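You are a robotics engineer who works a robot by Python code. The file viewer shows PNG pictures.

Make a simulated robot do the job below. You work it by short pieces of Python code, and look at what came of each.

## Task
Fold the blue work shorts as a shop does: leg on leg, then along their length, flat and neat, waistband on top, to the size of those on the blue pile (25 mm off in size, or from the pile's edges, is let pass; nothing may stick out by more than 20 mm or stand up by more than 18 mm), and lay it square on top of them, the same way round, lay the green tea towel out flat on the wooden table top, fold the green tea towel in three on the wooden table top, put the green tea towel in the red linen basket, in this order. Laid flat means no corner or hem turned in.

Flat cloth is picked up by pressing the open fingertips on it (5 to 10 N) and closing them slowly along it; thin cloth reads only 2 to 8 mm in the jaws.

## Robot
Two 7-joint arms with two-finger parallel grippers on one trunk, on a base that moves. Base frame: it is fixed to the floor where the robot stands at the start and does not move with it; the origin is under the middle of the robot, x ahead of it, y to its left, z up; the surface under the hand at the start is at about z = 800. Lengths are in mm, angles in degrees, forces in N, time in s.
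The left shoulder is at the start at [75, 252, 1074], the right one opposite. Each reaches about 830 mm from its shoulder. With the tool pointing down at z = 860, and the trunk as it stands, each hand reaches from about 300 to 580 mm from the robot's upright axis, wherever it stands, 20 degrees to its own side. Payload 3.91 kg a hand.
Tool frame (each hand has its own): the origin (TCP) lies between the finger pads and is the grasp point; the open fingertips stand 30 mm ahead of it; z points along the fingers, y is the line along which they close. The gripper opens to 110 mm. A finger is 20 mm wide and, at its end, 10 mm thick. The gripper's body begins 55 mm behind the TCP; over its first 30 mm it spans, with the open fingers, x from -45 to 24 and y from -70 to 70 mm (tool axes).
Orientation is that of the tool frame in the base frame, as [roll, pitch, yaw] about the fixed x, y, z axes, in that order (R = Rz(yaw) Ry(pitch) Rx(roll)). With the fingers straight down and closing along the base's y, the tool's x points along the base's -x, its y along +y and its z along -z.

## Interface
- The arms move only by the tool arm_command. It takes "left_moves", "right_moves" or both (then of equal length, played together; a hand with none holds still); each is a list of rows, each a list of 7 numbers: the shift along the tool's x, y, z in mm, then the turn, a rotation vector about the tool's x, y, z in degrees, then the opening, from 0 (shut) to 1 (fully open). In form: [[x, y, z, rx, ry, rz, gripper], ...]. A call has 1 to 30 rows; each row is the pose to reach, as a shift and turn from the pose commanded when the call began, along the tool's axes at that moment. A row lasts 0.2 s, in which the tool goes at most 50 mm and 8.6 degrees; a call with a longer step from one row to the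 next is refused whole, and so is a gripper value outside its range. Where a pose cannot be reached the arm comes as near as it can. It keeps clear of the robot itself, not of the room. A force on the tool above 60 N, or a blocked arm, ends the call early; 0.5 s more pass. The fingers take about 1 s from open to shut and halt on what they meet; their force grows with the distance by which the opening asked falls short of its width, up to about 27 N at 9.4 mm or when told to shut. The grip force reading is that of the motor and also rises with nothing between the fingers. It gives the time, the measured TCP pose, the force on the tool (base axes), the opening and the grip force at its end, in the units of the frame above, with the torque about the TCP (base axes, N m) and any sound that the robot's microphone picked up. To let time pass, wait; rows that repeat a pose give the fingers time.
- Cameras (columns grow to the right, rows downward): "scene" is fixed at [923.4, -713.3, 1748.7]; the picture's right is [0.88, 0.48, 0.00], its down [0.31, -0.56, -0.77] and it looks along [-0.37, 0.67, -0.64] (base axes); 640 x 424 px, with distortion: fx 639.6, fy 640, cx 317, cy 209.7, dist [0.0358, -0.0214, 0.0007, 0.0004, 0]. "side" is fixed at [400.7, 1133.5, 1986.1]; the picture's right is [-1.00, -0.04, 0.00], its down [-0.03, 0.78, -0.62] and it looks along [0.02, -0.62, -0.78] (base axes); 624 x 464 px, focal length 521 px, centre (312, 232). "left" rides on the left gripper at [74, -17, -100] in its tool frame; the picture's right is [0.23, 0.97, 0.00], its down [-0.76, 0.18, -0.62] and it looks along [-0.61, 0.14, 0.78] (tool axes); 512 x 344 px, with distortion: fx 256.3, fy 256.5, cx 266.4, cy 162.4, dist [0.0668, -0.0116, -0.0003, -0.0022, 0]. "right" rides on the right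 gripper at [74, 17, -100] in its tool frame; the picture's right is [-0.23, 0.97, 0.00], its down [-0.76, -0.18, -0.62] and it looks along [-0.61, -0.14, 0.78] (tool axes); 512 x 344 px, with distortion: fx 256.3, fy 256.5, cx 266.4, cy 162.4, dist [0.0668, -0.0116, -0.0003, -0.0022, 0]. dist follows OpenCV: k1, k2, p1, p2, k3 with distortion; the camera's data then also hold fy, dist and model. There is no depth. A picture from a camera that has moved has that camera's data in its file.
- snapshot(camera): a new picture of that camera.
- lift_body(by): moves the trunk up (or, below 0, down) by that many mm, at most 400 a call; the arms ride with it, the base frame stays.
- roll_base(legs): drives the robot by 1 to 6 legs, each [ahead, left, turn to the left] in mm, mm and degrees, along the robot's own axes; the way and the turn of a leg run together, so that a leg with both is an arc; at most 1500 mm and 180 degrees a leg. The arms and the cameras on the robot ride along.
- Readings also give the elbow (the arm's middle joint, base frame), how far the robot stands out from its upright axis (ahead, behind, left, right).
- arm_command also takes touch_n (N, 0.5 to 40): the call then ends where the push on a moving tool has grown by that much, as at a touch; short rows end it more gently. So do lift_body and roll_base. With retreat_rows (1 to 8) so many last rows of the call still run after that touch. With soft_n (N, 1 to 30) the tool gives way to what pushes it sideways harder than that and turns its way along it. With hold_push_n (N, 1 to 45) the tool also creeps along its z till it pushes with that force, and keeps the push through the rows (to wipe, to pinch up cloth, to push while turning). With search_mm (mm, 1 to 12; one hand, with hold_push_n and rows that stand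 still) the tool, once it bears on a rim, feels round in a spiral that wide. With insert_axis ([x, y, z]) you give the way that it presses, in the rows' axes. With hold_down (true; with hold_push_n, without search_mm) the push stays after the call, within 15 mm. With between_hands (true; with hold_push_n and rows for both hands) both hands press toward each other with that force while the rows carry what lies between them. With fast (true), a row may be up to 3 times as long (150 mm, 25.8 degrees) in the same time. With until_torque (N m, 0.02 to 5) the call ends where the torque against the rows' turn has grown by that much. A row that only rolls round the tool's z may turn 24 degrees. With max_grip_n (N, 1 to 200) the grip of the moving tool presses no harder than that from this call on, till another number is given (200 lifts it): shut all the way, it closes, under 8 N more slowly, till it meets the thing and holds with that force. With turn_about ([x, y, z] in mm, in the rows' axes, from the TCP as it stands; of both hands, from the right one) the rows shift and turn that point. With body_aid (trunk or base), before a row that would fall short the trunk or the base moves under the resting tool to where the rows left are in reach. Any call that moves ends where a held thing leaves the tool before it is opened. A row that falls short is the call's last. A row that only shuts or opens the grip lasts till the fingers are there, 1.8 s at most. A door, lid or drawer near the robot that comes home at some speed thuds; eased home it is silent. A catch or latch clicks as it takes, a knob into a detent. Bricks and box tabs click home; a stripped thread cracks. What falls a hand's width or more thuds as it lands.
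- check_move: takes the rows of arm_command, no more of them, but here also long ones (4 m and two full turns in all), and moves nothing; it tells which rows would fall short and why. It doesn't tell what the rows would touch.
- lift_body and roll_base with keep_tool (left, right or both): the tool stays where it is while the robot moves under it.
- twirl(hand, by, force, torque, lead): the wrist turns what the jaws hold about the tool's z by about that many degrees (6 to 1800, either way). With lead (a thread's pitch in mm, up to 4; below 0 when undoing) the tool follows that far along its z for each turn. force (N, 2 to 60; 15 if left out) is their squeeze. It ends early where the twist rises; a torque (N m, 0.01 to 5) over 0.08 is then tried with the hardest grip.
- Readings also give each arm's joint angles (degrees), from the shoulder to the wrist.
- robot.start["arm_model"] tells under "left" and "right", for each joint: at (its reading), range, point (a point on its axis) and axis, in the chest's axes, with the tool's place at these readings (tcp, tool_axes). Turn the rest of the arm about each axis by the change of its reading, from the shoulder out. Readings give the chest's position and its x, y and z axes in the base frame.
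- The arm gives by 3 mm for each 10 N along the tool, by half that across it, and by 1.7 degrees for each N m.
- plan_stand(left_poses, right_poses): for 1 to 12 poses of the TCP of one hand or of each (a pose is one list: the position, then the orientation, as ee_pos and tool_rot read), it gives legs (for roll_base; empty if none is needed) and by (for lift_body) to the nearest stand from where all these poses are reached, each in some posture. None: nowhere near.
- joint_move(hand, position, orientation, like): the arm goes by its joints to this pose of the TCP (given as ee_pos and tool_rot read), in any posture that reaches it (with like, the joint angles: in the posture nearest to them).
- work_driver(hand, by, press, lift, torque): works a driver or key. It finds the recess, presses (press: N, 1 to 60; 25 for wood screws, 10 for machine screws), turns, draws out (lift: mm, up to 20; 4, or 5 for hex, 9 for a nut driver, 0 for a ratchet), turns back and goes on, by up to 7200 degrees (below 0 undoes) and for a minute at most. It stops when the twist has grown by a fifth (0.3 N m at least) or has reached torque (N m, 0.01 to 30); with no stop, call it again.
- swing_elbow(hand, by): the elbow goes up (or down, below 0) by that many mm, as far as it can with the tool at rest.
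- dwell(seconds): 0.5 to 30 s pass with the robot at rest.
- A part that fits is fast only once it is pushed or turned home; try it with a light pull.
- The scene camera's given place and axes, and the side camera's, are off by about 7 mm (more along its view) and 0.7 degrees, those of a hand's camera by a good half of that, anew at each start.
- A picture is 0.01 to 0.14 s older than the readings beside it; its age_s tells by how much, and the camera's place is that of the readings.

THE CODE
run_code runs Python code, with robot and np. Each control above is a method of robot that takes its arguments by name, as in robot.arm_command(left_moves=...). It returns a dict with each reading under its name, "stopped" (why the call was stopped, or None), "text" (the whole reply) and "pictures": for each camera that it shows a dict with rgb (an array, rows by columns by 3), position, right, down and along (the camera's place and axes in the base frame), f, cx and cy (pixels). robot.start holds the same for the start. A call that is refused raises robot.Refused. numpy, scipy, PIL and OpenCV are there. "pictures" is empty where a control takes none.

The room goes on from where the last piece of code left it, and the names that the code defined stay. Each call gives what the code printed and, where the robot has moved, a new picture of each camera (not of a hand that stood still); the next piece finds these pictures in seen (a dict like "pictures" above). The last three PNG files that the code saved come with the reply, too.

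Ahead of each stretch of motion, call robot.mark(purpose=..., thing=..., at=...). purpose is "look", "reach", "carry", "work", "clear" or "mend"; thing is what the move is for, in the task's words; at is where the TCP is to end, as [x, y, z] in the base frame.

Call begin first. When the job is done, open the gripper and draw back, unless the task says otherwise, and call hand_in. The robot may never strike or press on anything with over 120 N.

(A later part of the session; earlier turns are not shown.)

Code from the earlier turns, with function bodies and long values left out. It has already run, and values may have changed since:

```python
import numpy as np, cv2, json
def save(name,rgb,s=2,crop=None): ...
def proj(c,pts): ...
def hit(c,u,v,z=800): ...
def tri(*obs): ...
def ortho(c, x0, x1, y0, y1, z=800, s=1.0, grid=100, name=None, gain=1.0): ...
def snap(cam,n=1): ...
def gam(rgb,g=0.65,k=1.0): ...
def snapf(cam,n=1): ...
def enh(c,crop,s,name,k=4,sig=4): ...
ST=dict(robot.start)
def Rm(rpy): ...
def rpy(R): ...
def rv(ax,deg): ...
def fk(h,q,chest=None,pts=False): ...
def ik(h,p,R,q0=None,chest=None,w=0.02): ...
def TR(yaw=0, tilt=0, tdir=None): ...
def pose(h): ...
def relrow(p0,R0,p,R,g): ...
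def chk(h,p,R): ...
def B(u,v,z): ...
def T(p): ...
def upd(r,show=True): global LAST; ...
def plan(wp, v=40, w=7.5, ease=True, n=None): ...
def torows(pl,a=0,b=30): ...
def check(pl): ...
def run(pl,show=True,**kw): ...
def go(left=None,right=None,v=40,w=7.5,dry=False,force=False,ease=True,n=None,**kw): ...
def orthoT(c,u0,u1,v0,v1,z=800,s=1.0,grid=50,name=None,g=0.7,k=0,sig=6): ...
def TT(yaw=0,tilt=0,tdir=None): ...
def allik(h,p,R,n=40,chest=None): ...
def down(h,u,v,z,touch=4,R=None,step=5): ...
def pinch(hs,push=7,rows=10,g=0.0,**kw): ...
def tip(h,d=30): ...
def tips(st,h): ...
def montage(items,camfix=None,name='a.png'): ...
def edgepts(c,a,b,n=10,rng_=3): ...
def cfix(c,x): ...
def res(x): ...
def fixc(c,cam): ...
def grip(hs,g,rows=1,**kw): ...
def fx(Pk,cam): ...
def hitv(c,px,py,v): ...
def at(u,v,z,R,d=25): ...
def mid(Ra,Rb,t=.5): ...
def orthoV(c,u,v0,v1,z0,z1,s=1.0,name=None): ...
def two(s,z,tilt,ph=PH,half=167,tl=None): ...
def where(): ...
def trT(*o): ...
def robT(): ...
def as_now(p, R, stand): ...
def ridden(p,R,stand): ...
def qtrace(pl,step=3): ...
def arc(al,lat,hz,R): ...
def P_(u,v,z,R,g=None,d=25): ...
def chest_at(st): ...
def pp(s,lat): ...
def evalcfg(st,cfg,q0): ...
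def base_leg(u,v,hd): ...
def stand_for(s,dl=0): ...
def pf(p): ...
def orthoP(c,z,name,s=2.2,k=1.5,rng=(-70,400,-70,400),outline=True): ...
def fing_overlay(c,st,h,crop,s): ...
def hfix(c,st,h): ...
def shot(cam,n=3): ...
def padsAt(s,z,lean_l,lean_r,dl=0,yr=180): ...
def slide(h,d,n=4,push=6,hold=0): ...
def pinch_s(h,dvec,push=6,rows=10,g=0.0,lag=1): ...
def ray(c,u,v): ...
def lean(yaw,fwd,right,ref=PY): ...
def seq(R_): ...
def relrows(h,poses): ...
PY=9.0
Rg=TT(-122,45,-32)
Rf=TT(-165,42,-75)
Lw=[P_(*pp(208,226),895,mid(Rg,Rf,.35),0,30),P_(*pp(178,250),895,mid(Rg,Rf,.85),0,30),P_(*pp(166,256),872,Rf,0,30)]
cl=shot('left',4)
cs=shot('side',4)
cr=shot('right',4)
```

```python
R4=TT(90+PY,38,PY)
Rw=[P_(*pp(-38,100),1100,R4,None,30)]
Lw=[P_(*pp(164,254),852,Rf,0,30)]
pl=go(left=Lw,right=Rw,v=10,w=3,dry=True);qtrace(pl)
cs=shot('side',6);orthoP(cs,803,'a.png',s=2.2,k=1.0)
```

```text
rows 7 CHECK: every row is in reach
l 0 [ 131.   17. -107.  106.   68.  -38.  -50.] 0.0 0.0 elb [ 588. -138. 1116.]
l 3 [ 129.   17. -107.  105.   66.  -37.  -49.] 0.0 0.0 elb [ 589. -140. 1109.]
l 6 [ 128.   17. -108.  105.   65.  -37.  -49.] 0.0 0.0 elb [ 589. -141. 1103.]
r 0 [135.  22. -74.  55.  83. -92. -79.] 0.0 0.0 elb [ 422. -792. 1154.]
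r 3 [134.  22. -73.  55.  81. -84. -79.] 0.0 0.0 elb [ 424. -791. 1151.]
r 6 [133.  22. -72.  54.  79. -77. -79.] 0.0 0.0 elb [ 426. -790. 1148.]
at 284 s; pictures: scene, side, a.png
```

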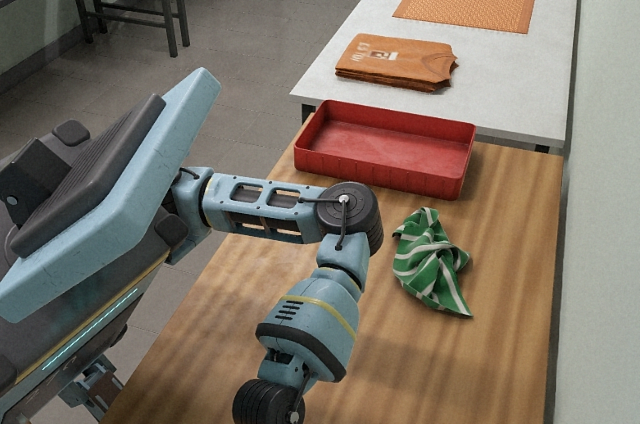

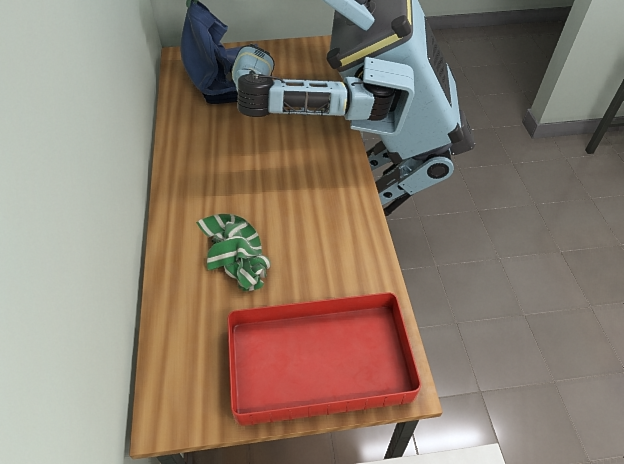

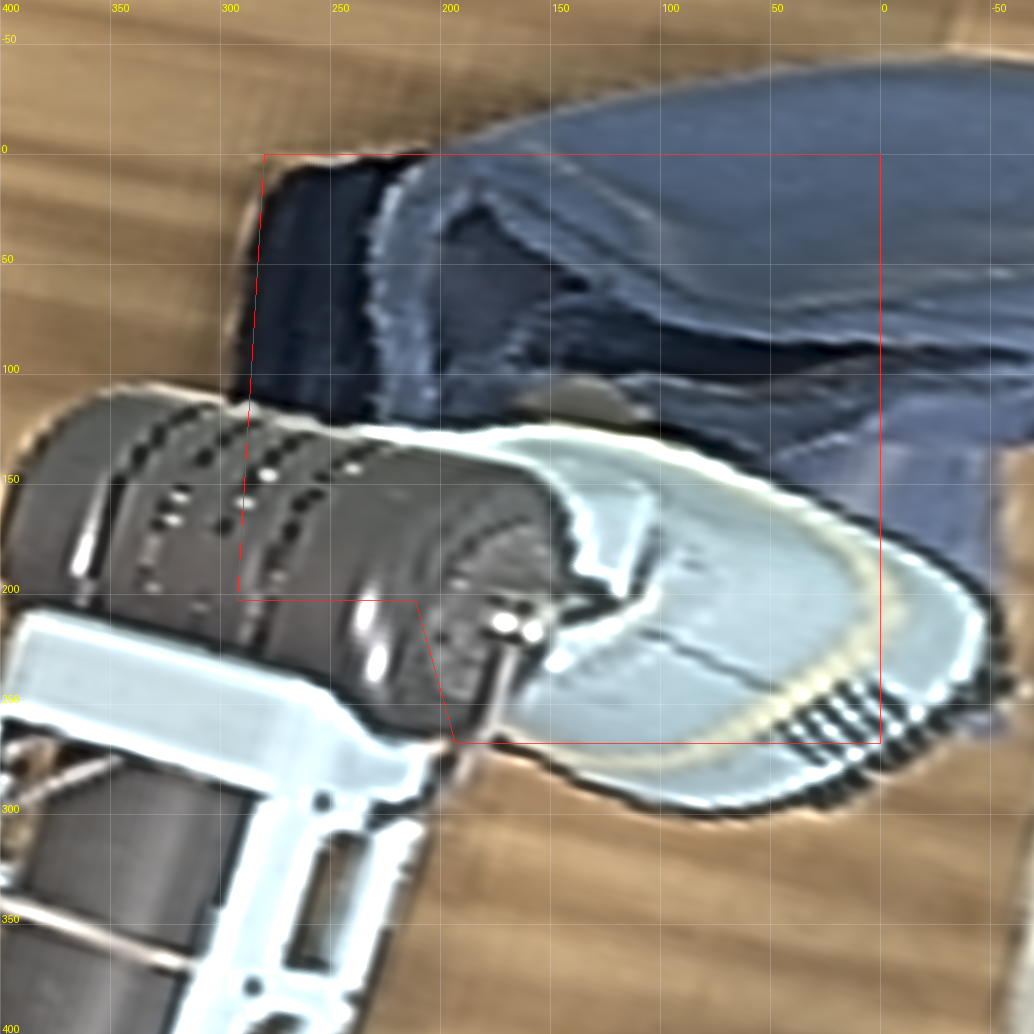

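```python
Rw=[P_(*pp(-42,97),1100,R4,None,30)]
Lw=[P_(*pp(158,250),852,Rf,0,30)]
robot.mark(purpose='mend',thing='blue work shorts',at=[float(x) for x in Rw[-1][0]])
go(left=Lw,right=Rw,v=9,w=3)
cl=shot('left',4);enh(cl,(0,0,512,300),2.1,'a.png',k=2,sig=5)
cs=shot('side',4);enh(cs,(160,0,290,115),7,'b.png',k=2,sig=4)
cr=shot('right',4);enh(cr,(230,0,512,200),3.6,'c.png',k=2.5,sig=6)
```

```text
t=285.9 stop=None
  l uvz=[ 611.1 -562.   873.8] rot=[138.1, 0.0, 24.5] F=[0.2, 0.0, -1.1] gap=3.1 gf=7.1 q=[128, 16, -108, 103, 67, -36, -51]
  r uvz=[ 818.8 -704.6 1123.1] rot=[-142.0, 0.1, -71.3] F=[-0.7, 0.2, -1.0] gap=9.6 gf=25.4 q=[133, 21, -71, 52, 78, -77, -81]
   left joints allow a turn about the tool's z of: [260.0, -280.0] | right joints allow a turn about the tool's z of: [250.0, -90.0]
at 288 s; pictures: scene, right, left, side, a.png, b.png, c.png
```

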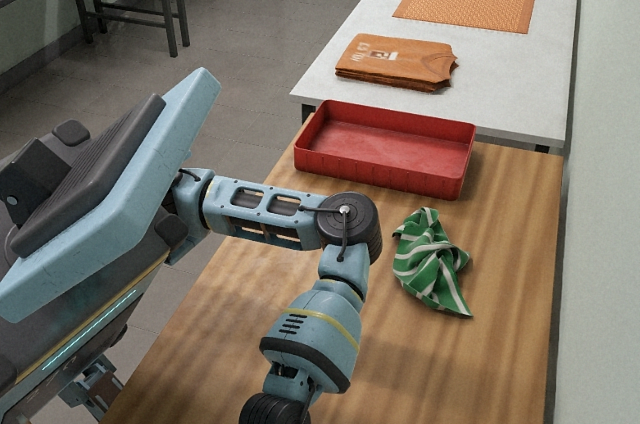

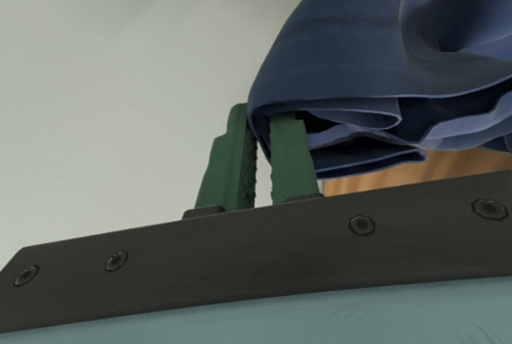

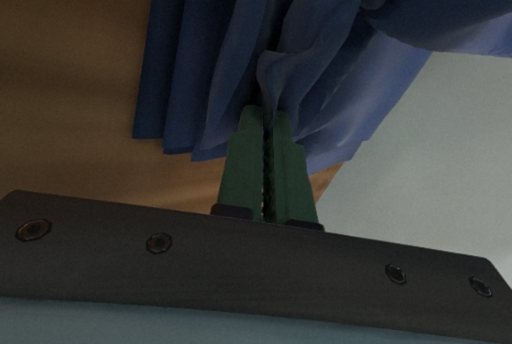

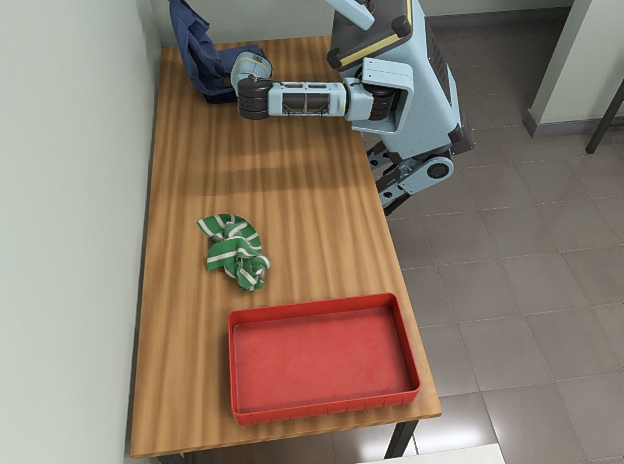

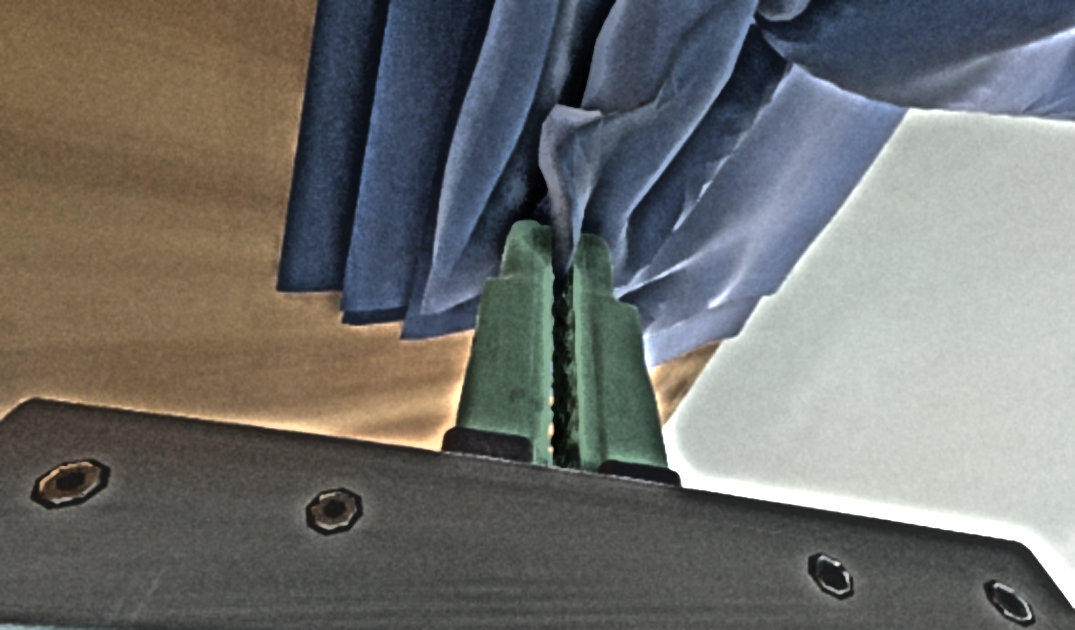

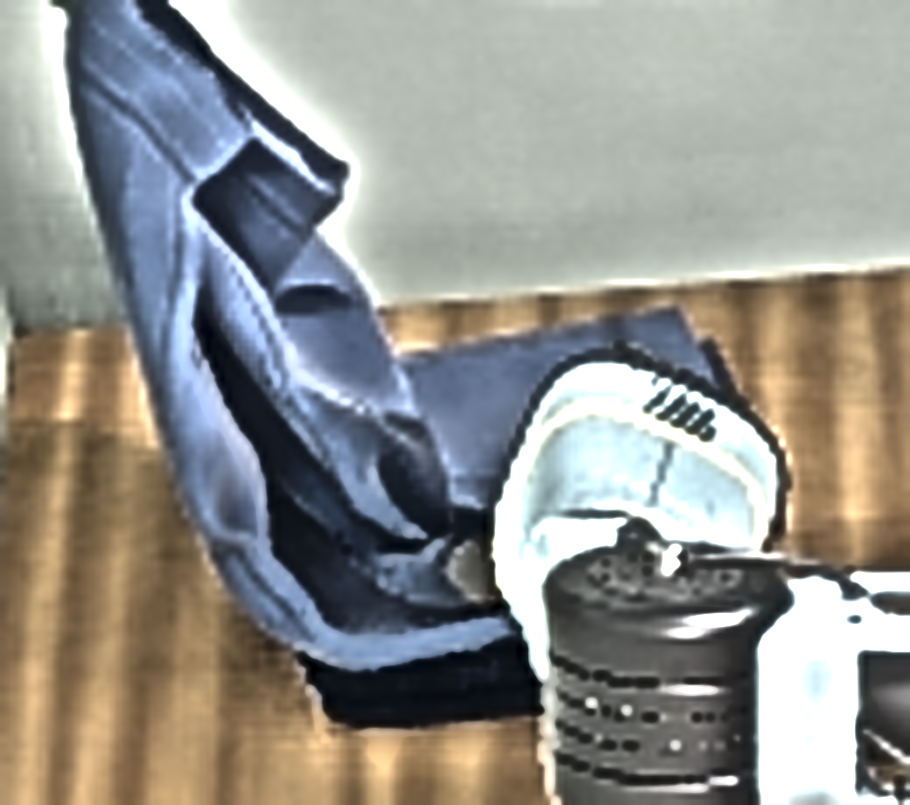

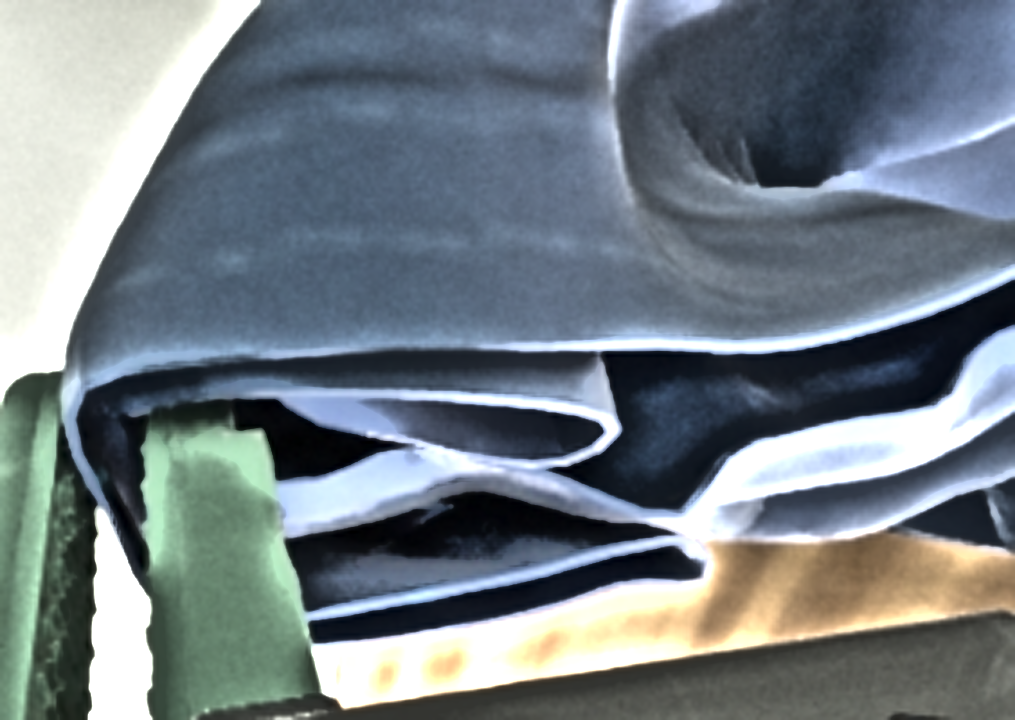

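```python
robot.mark(purpose='clear',thing='blue work shorts',at=[float(x) for x in P_(*pp(150,345),985,TT(-75,16,-75))[0]])
Lw=[P_(*pp(158,251),848,Rf,0,30),P_(*pp(158,257),856,Rf,0.22,30),P_(*pp(158,300),885,TT(-160,40,-75),0.4,30),P_(*pp(140,350),975,TT(-85,18,-78),1.0,25)]
go(left=Lw,v=22,w=7.5)
cl=shot('left',5);enh(cl,(60,0,460,260),2.7,'a.png',k=2,sig=5)
orthoP(cl,833,'c.png')
```

```text
t=291.0 stop=None
  l uvz=[ 615.5 -473.2  998.8] rot=[177.9, 17.9, 104.9] F=[0.1, 0.1, -0.2] gap=107.6 gf=0.0 q=[144, 22, -99, 100, 106, -68, 5]
  r uvz=[ 818.6 -705.  1123. ] rot=[-142.0, 0.2, -71.3] F=[-0.7, 0.0, -1.1] gap=9.6 gf=25.2 q=[133, 21, -71, 52, 78, -77, -81]
   left joints allow a turn about the tool's z of: [180.0, -180.0]
at 291 s; pictures: scene, left, side, a.png, c.png
```

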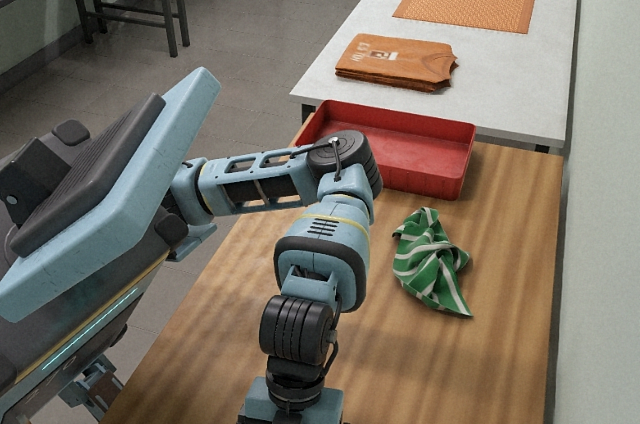

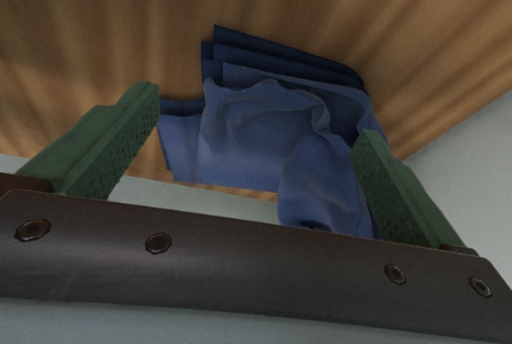

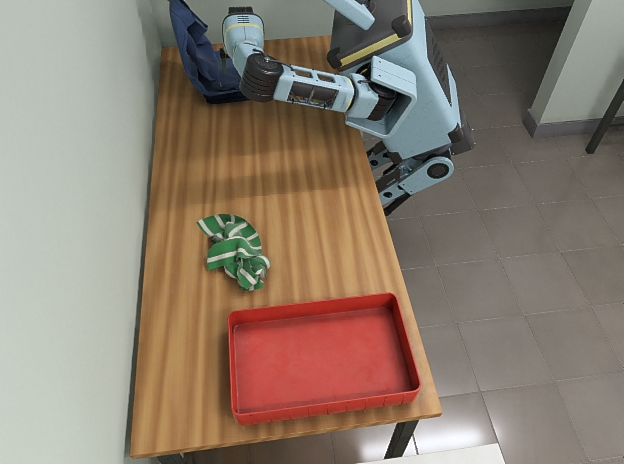

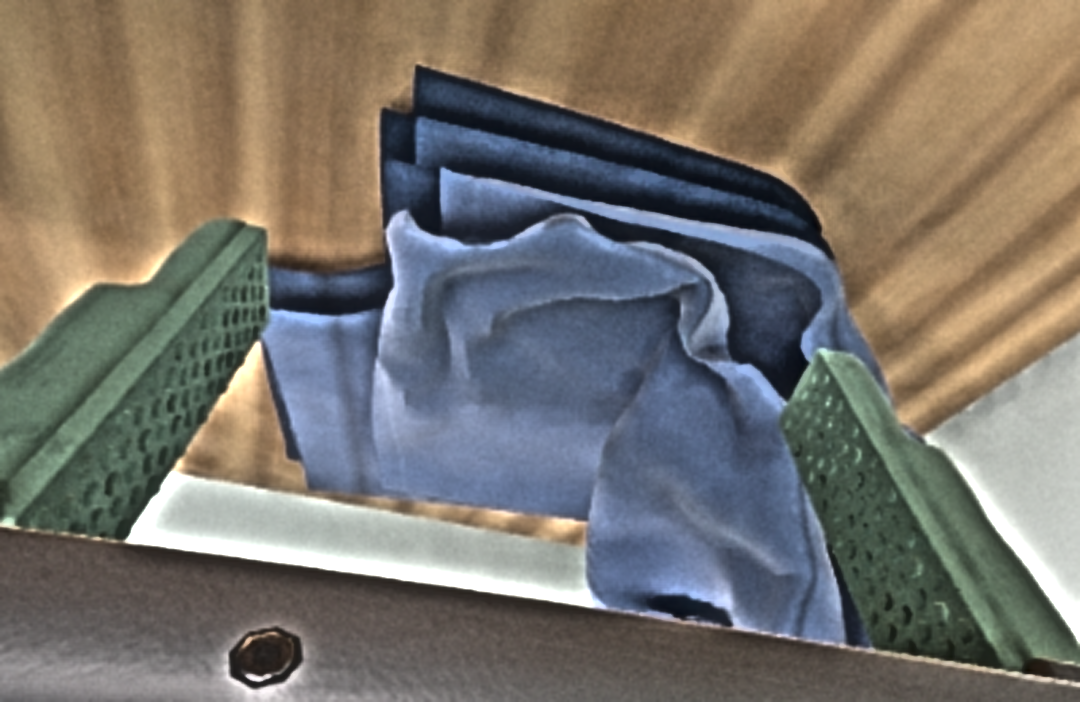

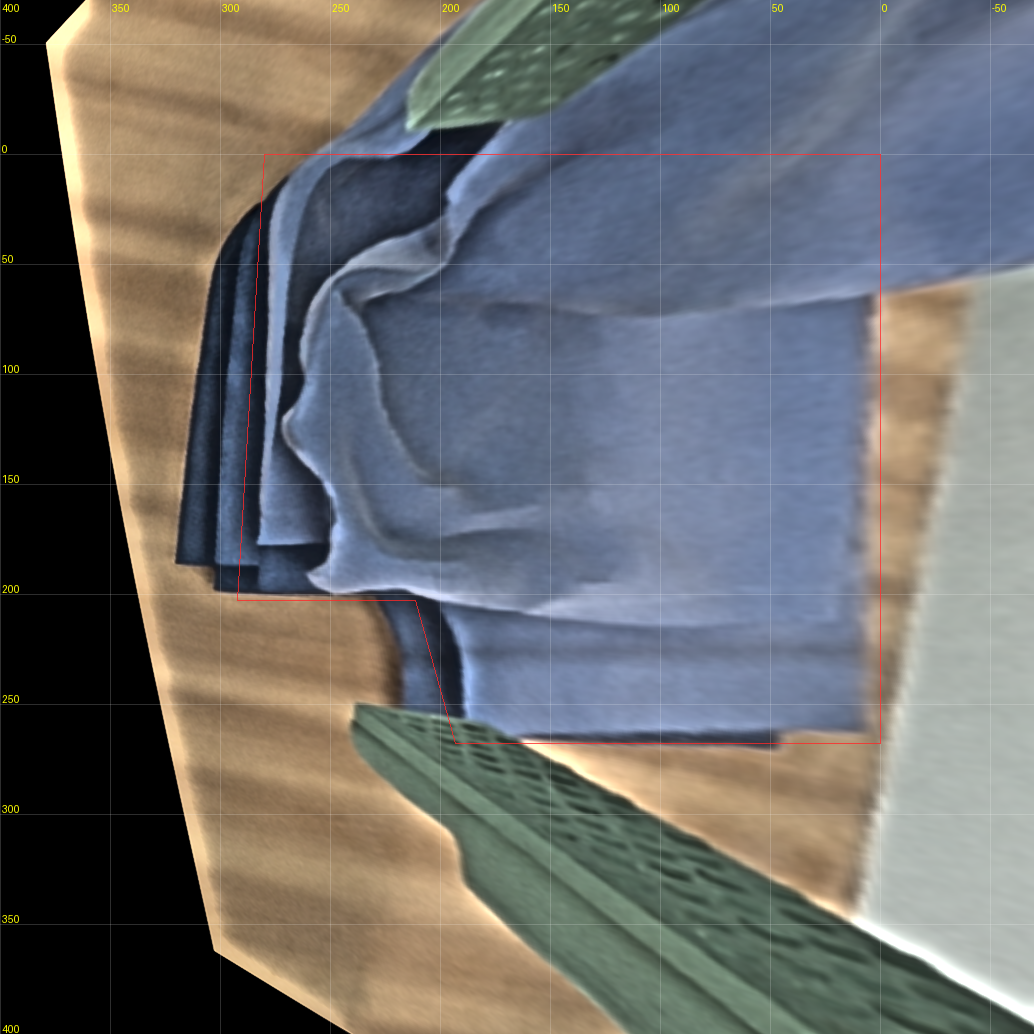

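```python
Rw=[P_(*pp(-32,97),1062,TT(90+PY,32,PY),None,30),P_(*pp(18,96),1036,TT(90+PY,24,PY),None,30),P_(*pp(110,95),950,TT(90+PY,17,PY),None,30)]
robot.mark(purpose='work',thing='blue work shorts',at=[float(x) for x in Rw[-1][0]])
go(right=Rw,v=16,w=3)
cl=shot('left',5);enh(cl,(60,0,460,260),2.7,'a.png',k=2,sig=5)
cs=shot('side',4);enh(cs,(160,0,290,115),7,'b.png',k=2,sig=4)
cr=shot('right',4);enh(cr,(0,0,512,260),2.1,'c.png',k=2.5,sig=6)
```

```text
t=294.5 stop=None
  l uvz=[ 615.3 -472.9  998.6] rot=[177.8, 18.0, 104.7] F=[0.1, 0.1, -0.8] gap=107.6 gf=0.0 q=[144, 22, -99, 100, 107, -69, 5]
  r uvz=[ 678.8 -728.2  979. ] rot=[-163.3, -0.1, -71.4] F=[0.5, 0.4, -0.6] gap=9.6 gf=25.2 q=[123, 41, -77, 88, 84, -89, -66]
   right joints allow a turn about the tool's z of: [240.0, -100.0]
at 295 s; pictures: scene, right, side, a.png, b.png, c.png
```

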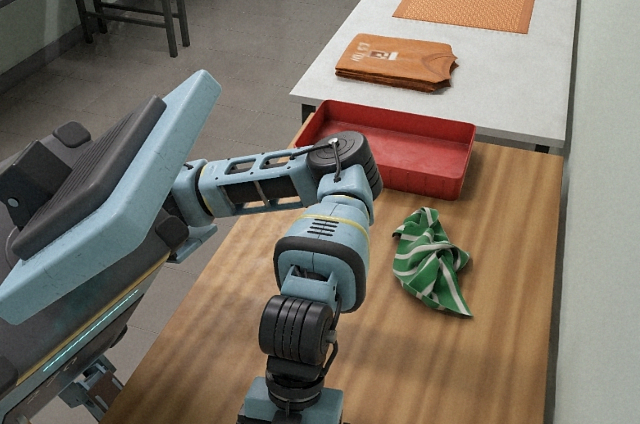

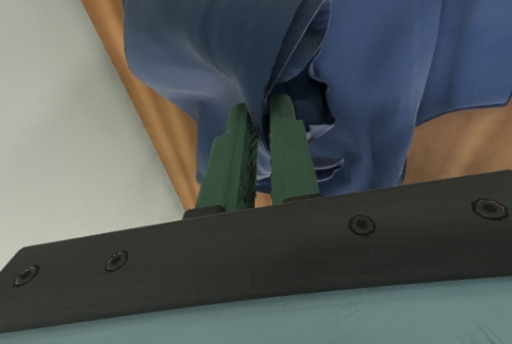

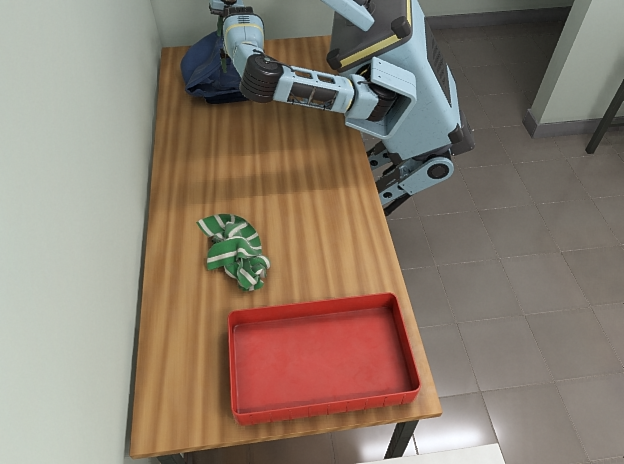

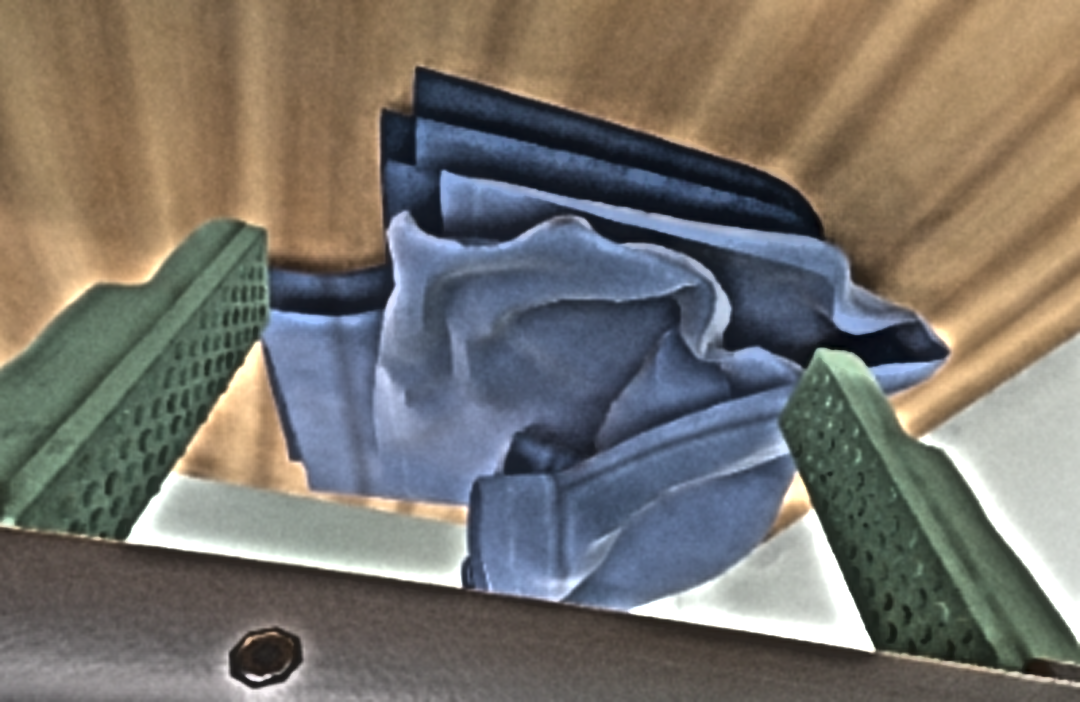

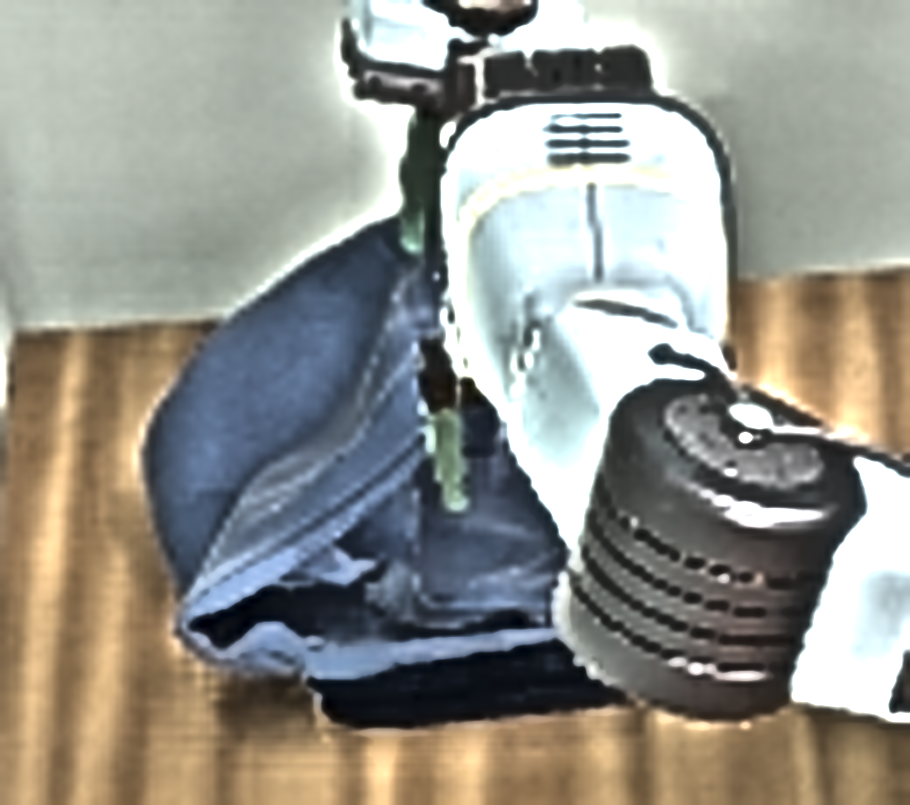

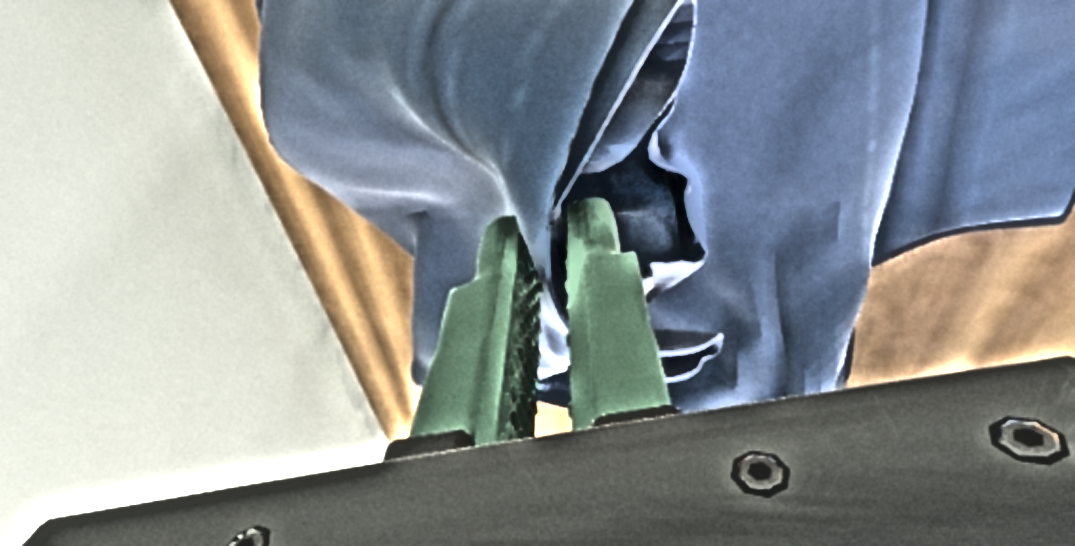

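```python
Rw=[P_(*pp(175,95),900,TT(90+PY,14,PY),None,30),P_(*pp(222,95),868,TT(90+PY,14,PY),None,30)]
pl=go(right=Rw,v=13,w=3,dry=True);qtrace(pl)
robot.mark(purpose='work',thing='blue work shorts',at=[float(x) for x in Rw[-1][0]])
go(right=Rw,v=13,w=3);where()
cl=shot('left',5);enh(cl,(60,0,460,260),2.7,'a.png',k=2,sig=5)
cs=shot('side',4);enh(cs,(160,0,290,115),7,'b.png',k=2,sig=4)
cr=shot('right',4);enh(cr,(0,0,512,260),2.1,'c.png',k=2.5,sig=6)
```

```text
rows 13 CHECK: every row is in reach
r 0 [123.  42. -77.  89.  84. -89. -65.] 0.0 0.0 elb [ 360. -881. 1084.]
r 3 [121.  46. -77.  96.  83. -88. -63.] 0.0 0.0 elb [ 341. -896. 1074.]
r 6 [119.  51. -78. 102.  83. -87. -61.] 0.0 0.0 elb [ 319. -910. 1064.]
r 9 [116.  55. -79. 109.  82. -85. -59.] 0.0 0.0 elb [ 294. -924. 1056.]
r 12 [114.  59. -79. 114.  81. -84. -58.] 0.0 0.0 elb [ 275. -933. 1052.]
t=298.2 stop=None
  l uvz=[ 615.1 -473.   998.7] rot=[177.8, 18.0, 104.7] F=[0.5, -0.1, -0.7] gap=107.6 gf=0.0 q=[144, 22, -99, 100, 106, -68, 5]
  r uvz=[ 569.5 -745.9  896.8] rot=[-165.6, -0.2, -71.6] F=[0.9, 0.4, 0.2] gap=9.6 gf=25.3 q=[114, 59, -78, 114, 80, -84, -57]
   right joints allow a turn about the tool's z of: [230.0, -110.0]
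robot uv [ 128. -365.] hd -12.8 chest [ 183. -377. 1083.] elbows [ 569. -108. 1189.] [ 274. -933. 1051.] [-337.0, 177.0]
at 299 s; pictures: scene, right, side, a.png, b.png, c.png
```

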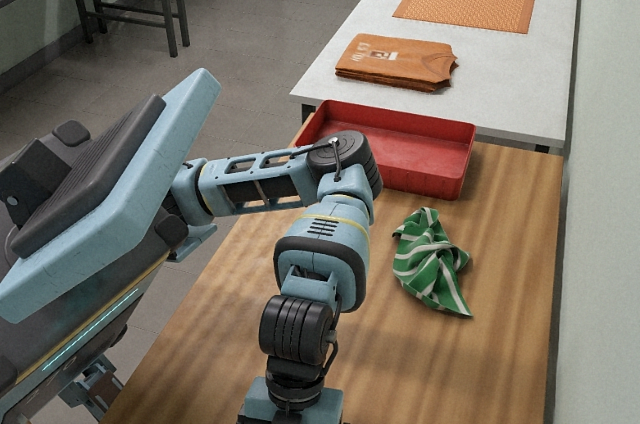

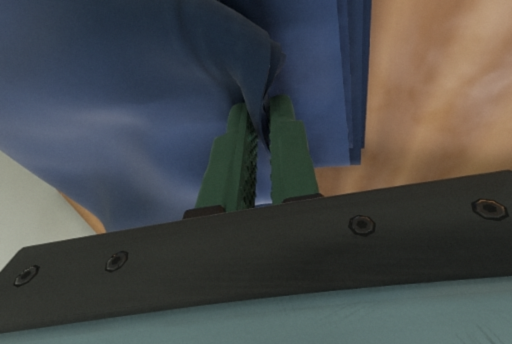

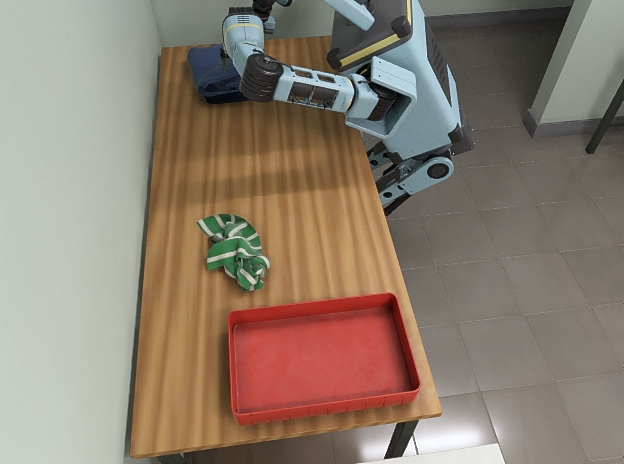

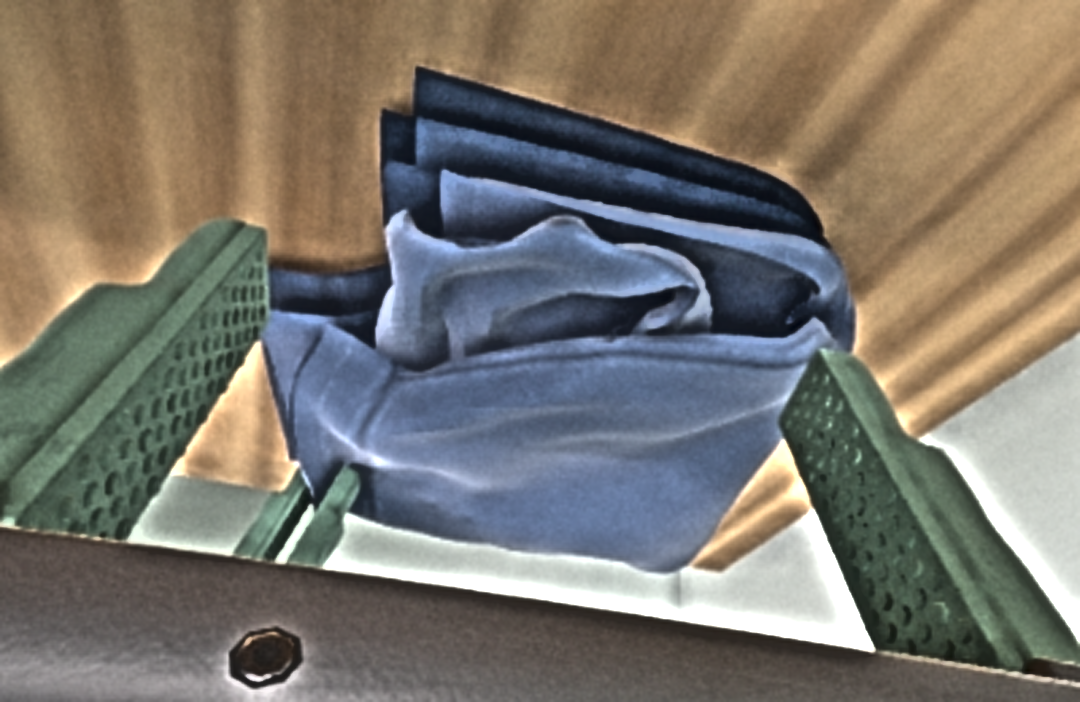

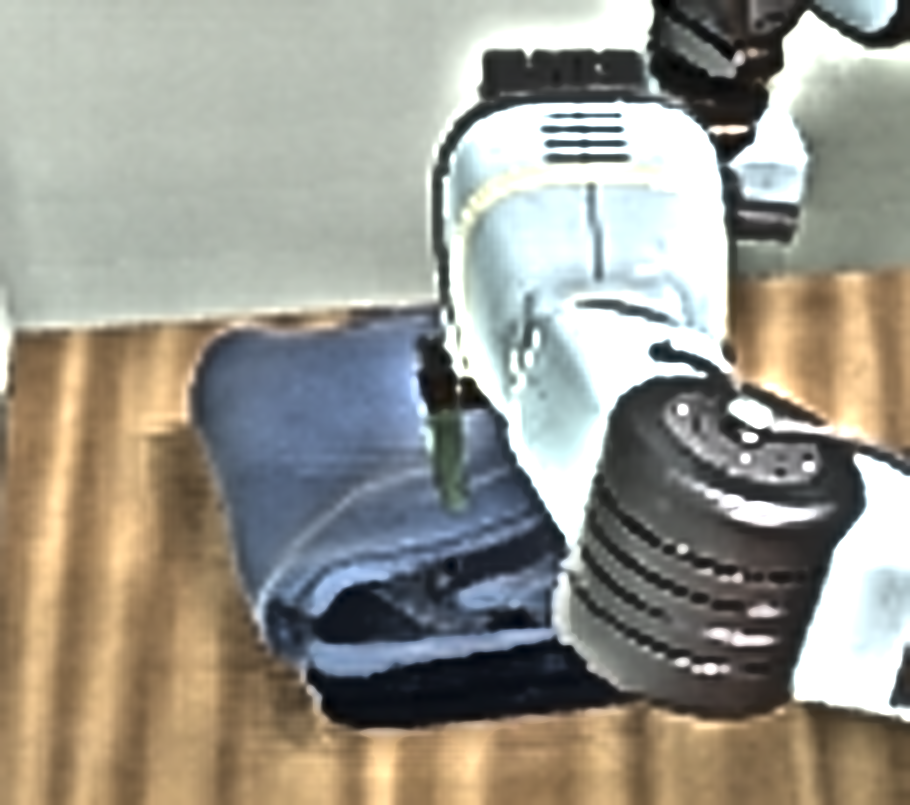

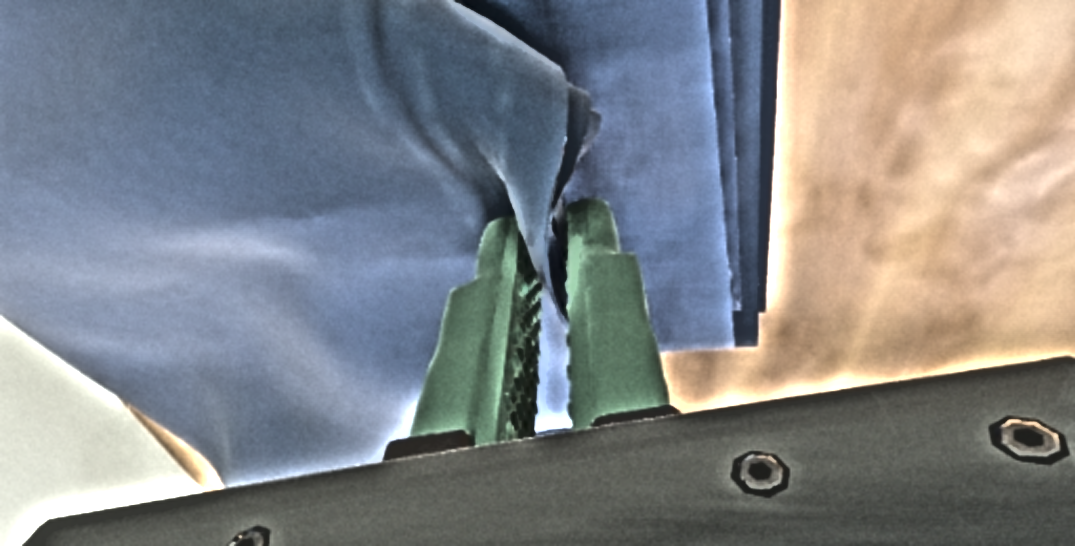

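```python
cl=shot('left',8);cr=shot('right',8)
orthoP(cl,855,'a.png',s=2.6,rng=(-50,320,-40,340))
orthoP(cr,850,'b.png',s=2.6,rng=(-50,320,-40,340))
enh(cl,(140,40,400,220),4.2,'c.png',k=2.5,sig=6)
```

```text
at 299 s; pictures: a.png, b.png, c.png
```

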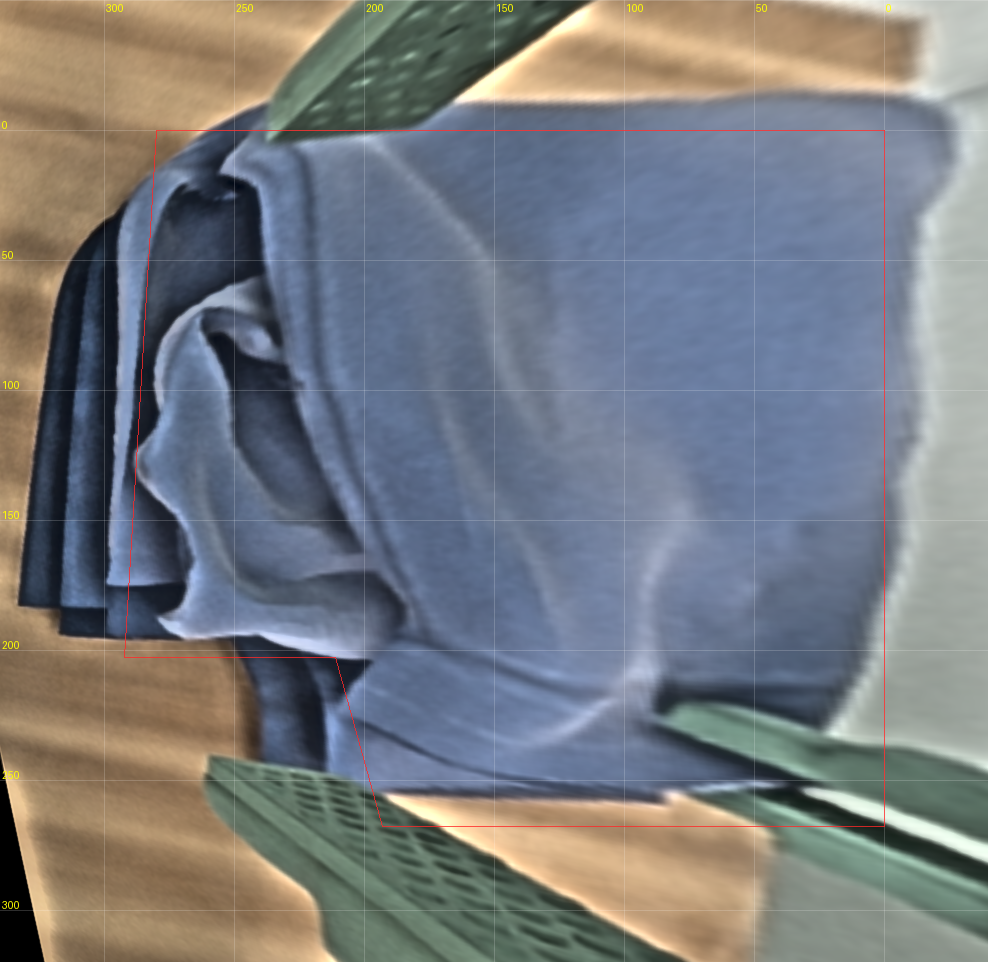

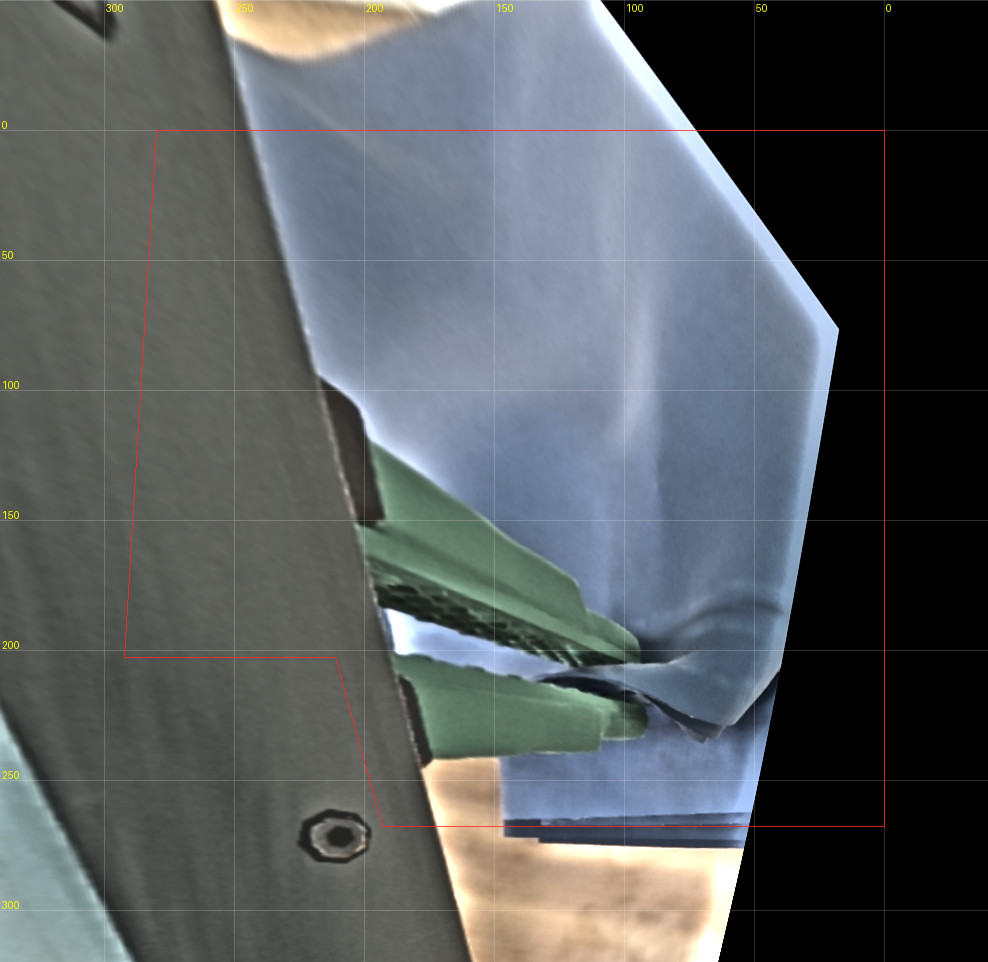

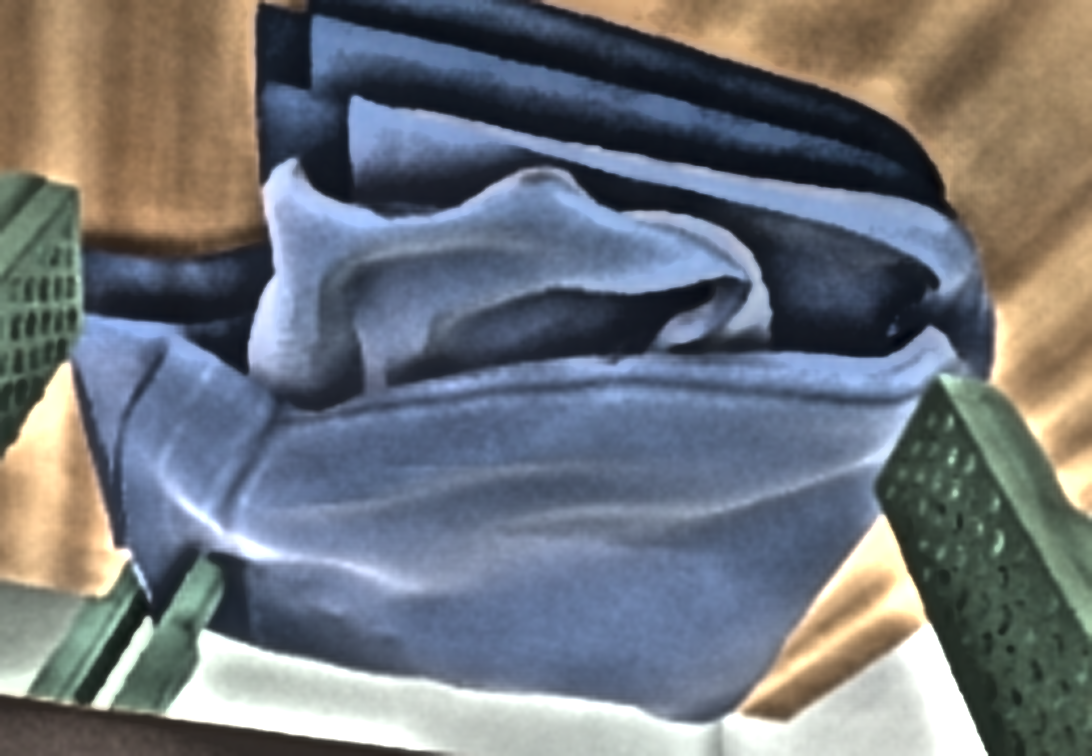

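```python
print(ST['stands out'])
def corners(s,z,tl,ll=12,lr=0,latL=182,latR=42,g=None):
    return P_(*pp(s,latL),z,lean(-90+PY,tl,ll,PY),g,30),P_(*pp(s,latR),z,lean(90+PY,tl,lr,PY),g,30)
def ev(st,cfgs,dz=0):
    q=[np.array(ST['left_joint angles']),np.array(ST['right_joint angles'])];q[0]=np.array([120,-10,-90,70,70,-78,15.])
    ch=chest_at(st);ch=(ch[0]+[0,0,dz],ch[1]);out=[]
    for cfg in cfgs:
        o=[]
        for i,h in enumerate(('left','right')):
            qq,e,a=ik(h,cfg[i][0],cfg[i][1],q[i],ch);q[i]=qq;J=fk(h,qq,ch,True)[2];o.append((qq,e,T(J[3])))
        out.append(o)
    return out
cf=[corners(265,835,28),corners(222,845,20),corners(110,970,25),corners(-5,1095,38)]
for st in [(128,-365,-12.8),(110,-370,-22),(110,-400,-22),(100,-380,-28),(120,-350,-28),(120,-400,-28),(80,-400,-20)]:
    for dz in (0,80):
        o=ev(st,cf,dz)
        print(st,dz,' | '.join('L q2 %d q4 %d e%d R q4 %d e%d elb %d,%d'%(a[0][0][1],a[0][0][3],a[0][1],a[1][0][3],a[1][1],a[1][2][0],a[1][2][1]) for a in (o[0],o[1],o[3])))
```

```text
[570.0, 310.0, 410.0, 590.0]
(128, -365, -12.8) 0 L q2 -19 q4 81 e3 R q4 123 e0 elb 166,-960 | L q2 -16 q4 76 e0 R q4 111 e0 elb 235,-948 | L q2 -19 q4 31 e2 R q4 59 e0 elb 398,-834
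(128, -365, -12.8) 80 L q2 -19 q4 77 e2 R q4 119 e0 elb 176,-957 | L q2 -16 q4 73 e0 R q4 109 e0 elb 238,-944 | L q2 -17 q4 42 e0 R q4 68 e0 elb 388,-855
(110, -370, -22) 0 L q2 -9 q4 89 e0 R q4 112 e0 elb 162,-953 | L q2 -2 q4 86 e0 R q4 99 e0 elb 227,-931 | L q2 -2 q4 49 e0 R q4 22 e0 elb 386,-742
(110, -370, -22) 80 L q2 -10 q4 85 e0 R q4 108 e0 elb 163,-947 | L q2 -3 q4 83 e0 R q4 96 e0 elb 226,-925 | L q2 1 q4 59 e0 R q4 41 e0 elb 376,-791
(110, -400, -22) 0 L q2 -4 q4 97 e0 R q4 115 e0 elb 176,-979 | L q2 2 q4 94 e0 R q4 101 e0 elb 239,-955 | L q2 4 q4 59 e0 R q4 30 e0 elb 386,-778
(110, -400, -22) 80 L q2 -5 q4 93 e0 R q4 111 e0 elb 175,-972 | L q2 1 q4 91 e0 R q4 98 e0 elb 237,-949 | L q2 7 q4 68 e0 R q4 45 e0 elb 379,-816
(100, -380, -28) 0 L q2 0 q4 97 e0 R q4 105 e0 elb 159,-947 | L q2 7 q4 94 e0 R q4 90 e0 elb 222,-919 | L q2 10 q4 62 e0 R q4 10 e16 elb 360,-709
(100, -380, -28) 80 L q2 0 q4 93 e0 R q4 101 e0 elb 158,-940 | L q2 6 q4 91 e0 R q4 87 e0 elb 220,-912 | L q2 13 q4 70 e0 R q4 10 e6 elb 368,-711
(120, -350, -28) 0 L q2 -5 q4 91 e0 R q4 106 e0 elb 151,-927 | L q2 1 q4 89 e0 R q4 92 e0 elb 217,-903 | L q2 5 q4 57 e0 R q4 10 e10 elb 375,-696
(120, -350, -28) 80 L q2 -6 q4 87 e0 R q4 102 e0 elb 151,-920 | L q2 0 q4 86 e0 R q4 89 e0 elb 216,-897 | L q2 8 q4 66 e0 R q4 16 e0 elb 380,-712
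(120, -400, -28) 0 L q2 1 q4 103 e0 R q4 111 e0 elb 171,-970 | L q2 9 q4 101 e0 R q4 97 e0 elb 234,-944 | L q2 15 q4 72 e0 R q4 10 e3 elb 380,-722
(120, -400, -28) 80 L q2 0 q4 99 e0 R q4 107 e0 elb 169,-963 | L q2 8 q4 98 e0 R q4 94 e0 elb 231,-937 | L q2 17 q4 79 e0 R q4 33 e0 elb 375,-782
(80, -400, -20) 0 L q2 -4 q4 92 e0 R q4 111 e0 elb 173,-974 | L q2 1 q4 87 e0 R q4 96 e0 elb 235,-946 | L q2 -1 q4 45 e0 R q4 10 e5 elb 377,-724
(80, -400, -20) 80 L q2 -5 q4 88 e0 R q4 107 e0 elb 173,-967 | L q2 0 q4 84 e0 R q4 93 e0 elb 232,-940 | L q2 2 q4 56 e0 R q4 30 e0 elb 374,-778
at 299 s; pictures: none, as the robot has not moved
```

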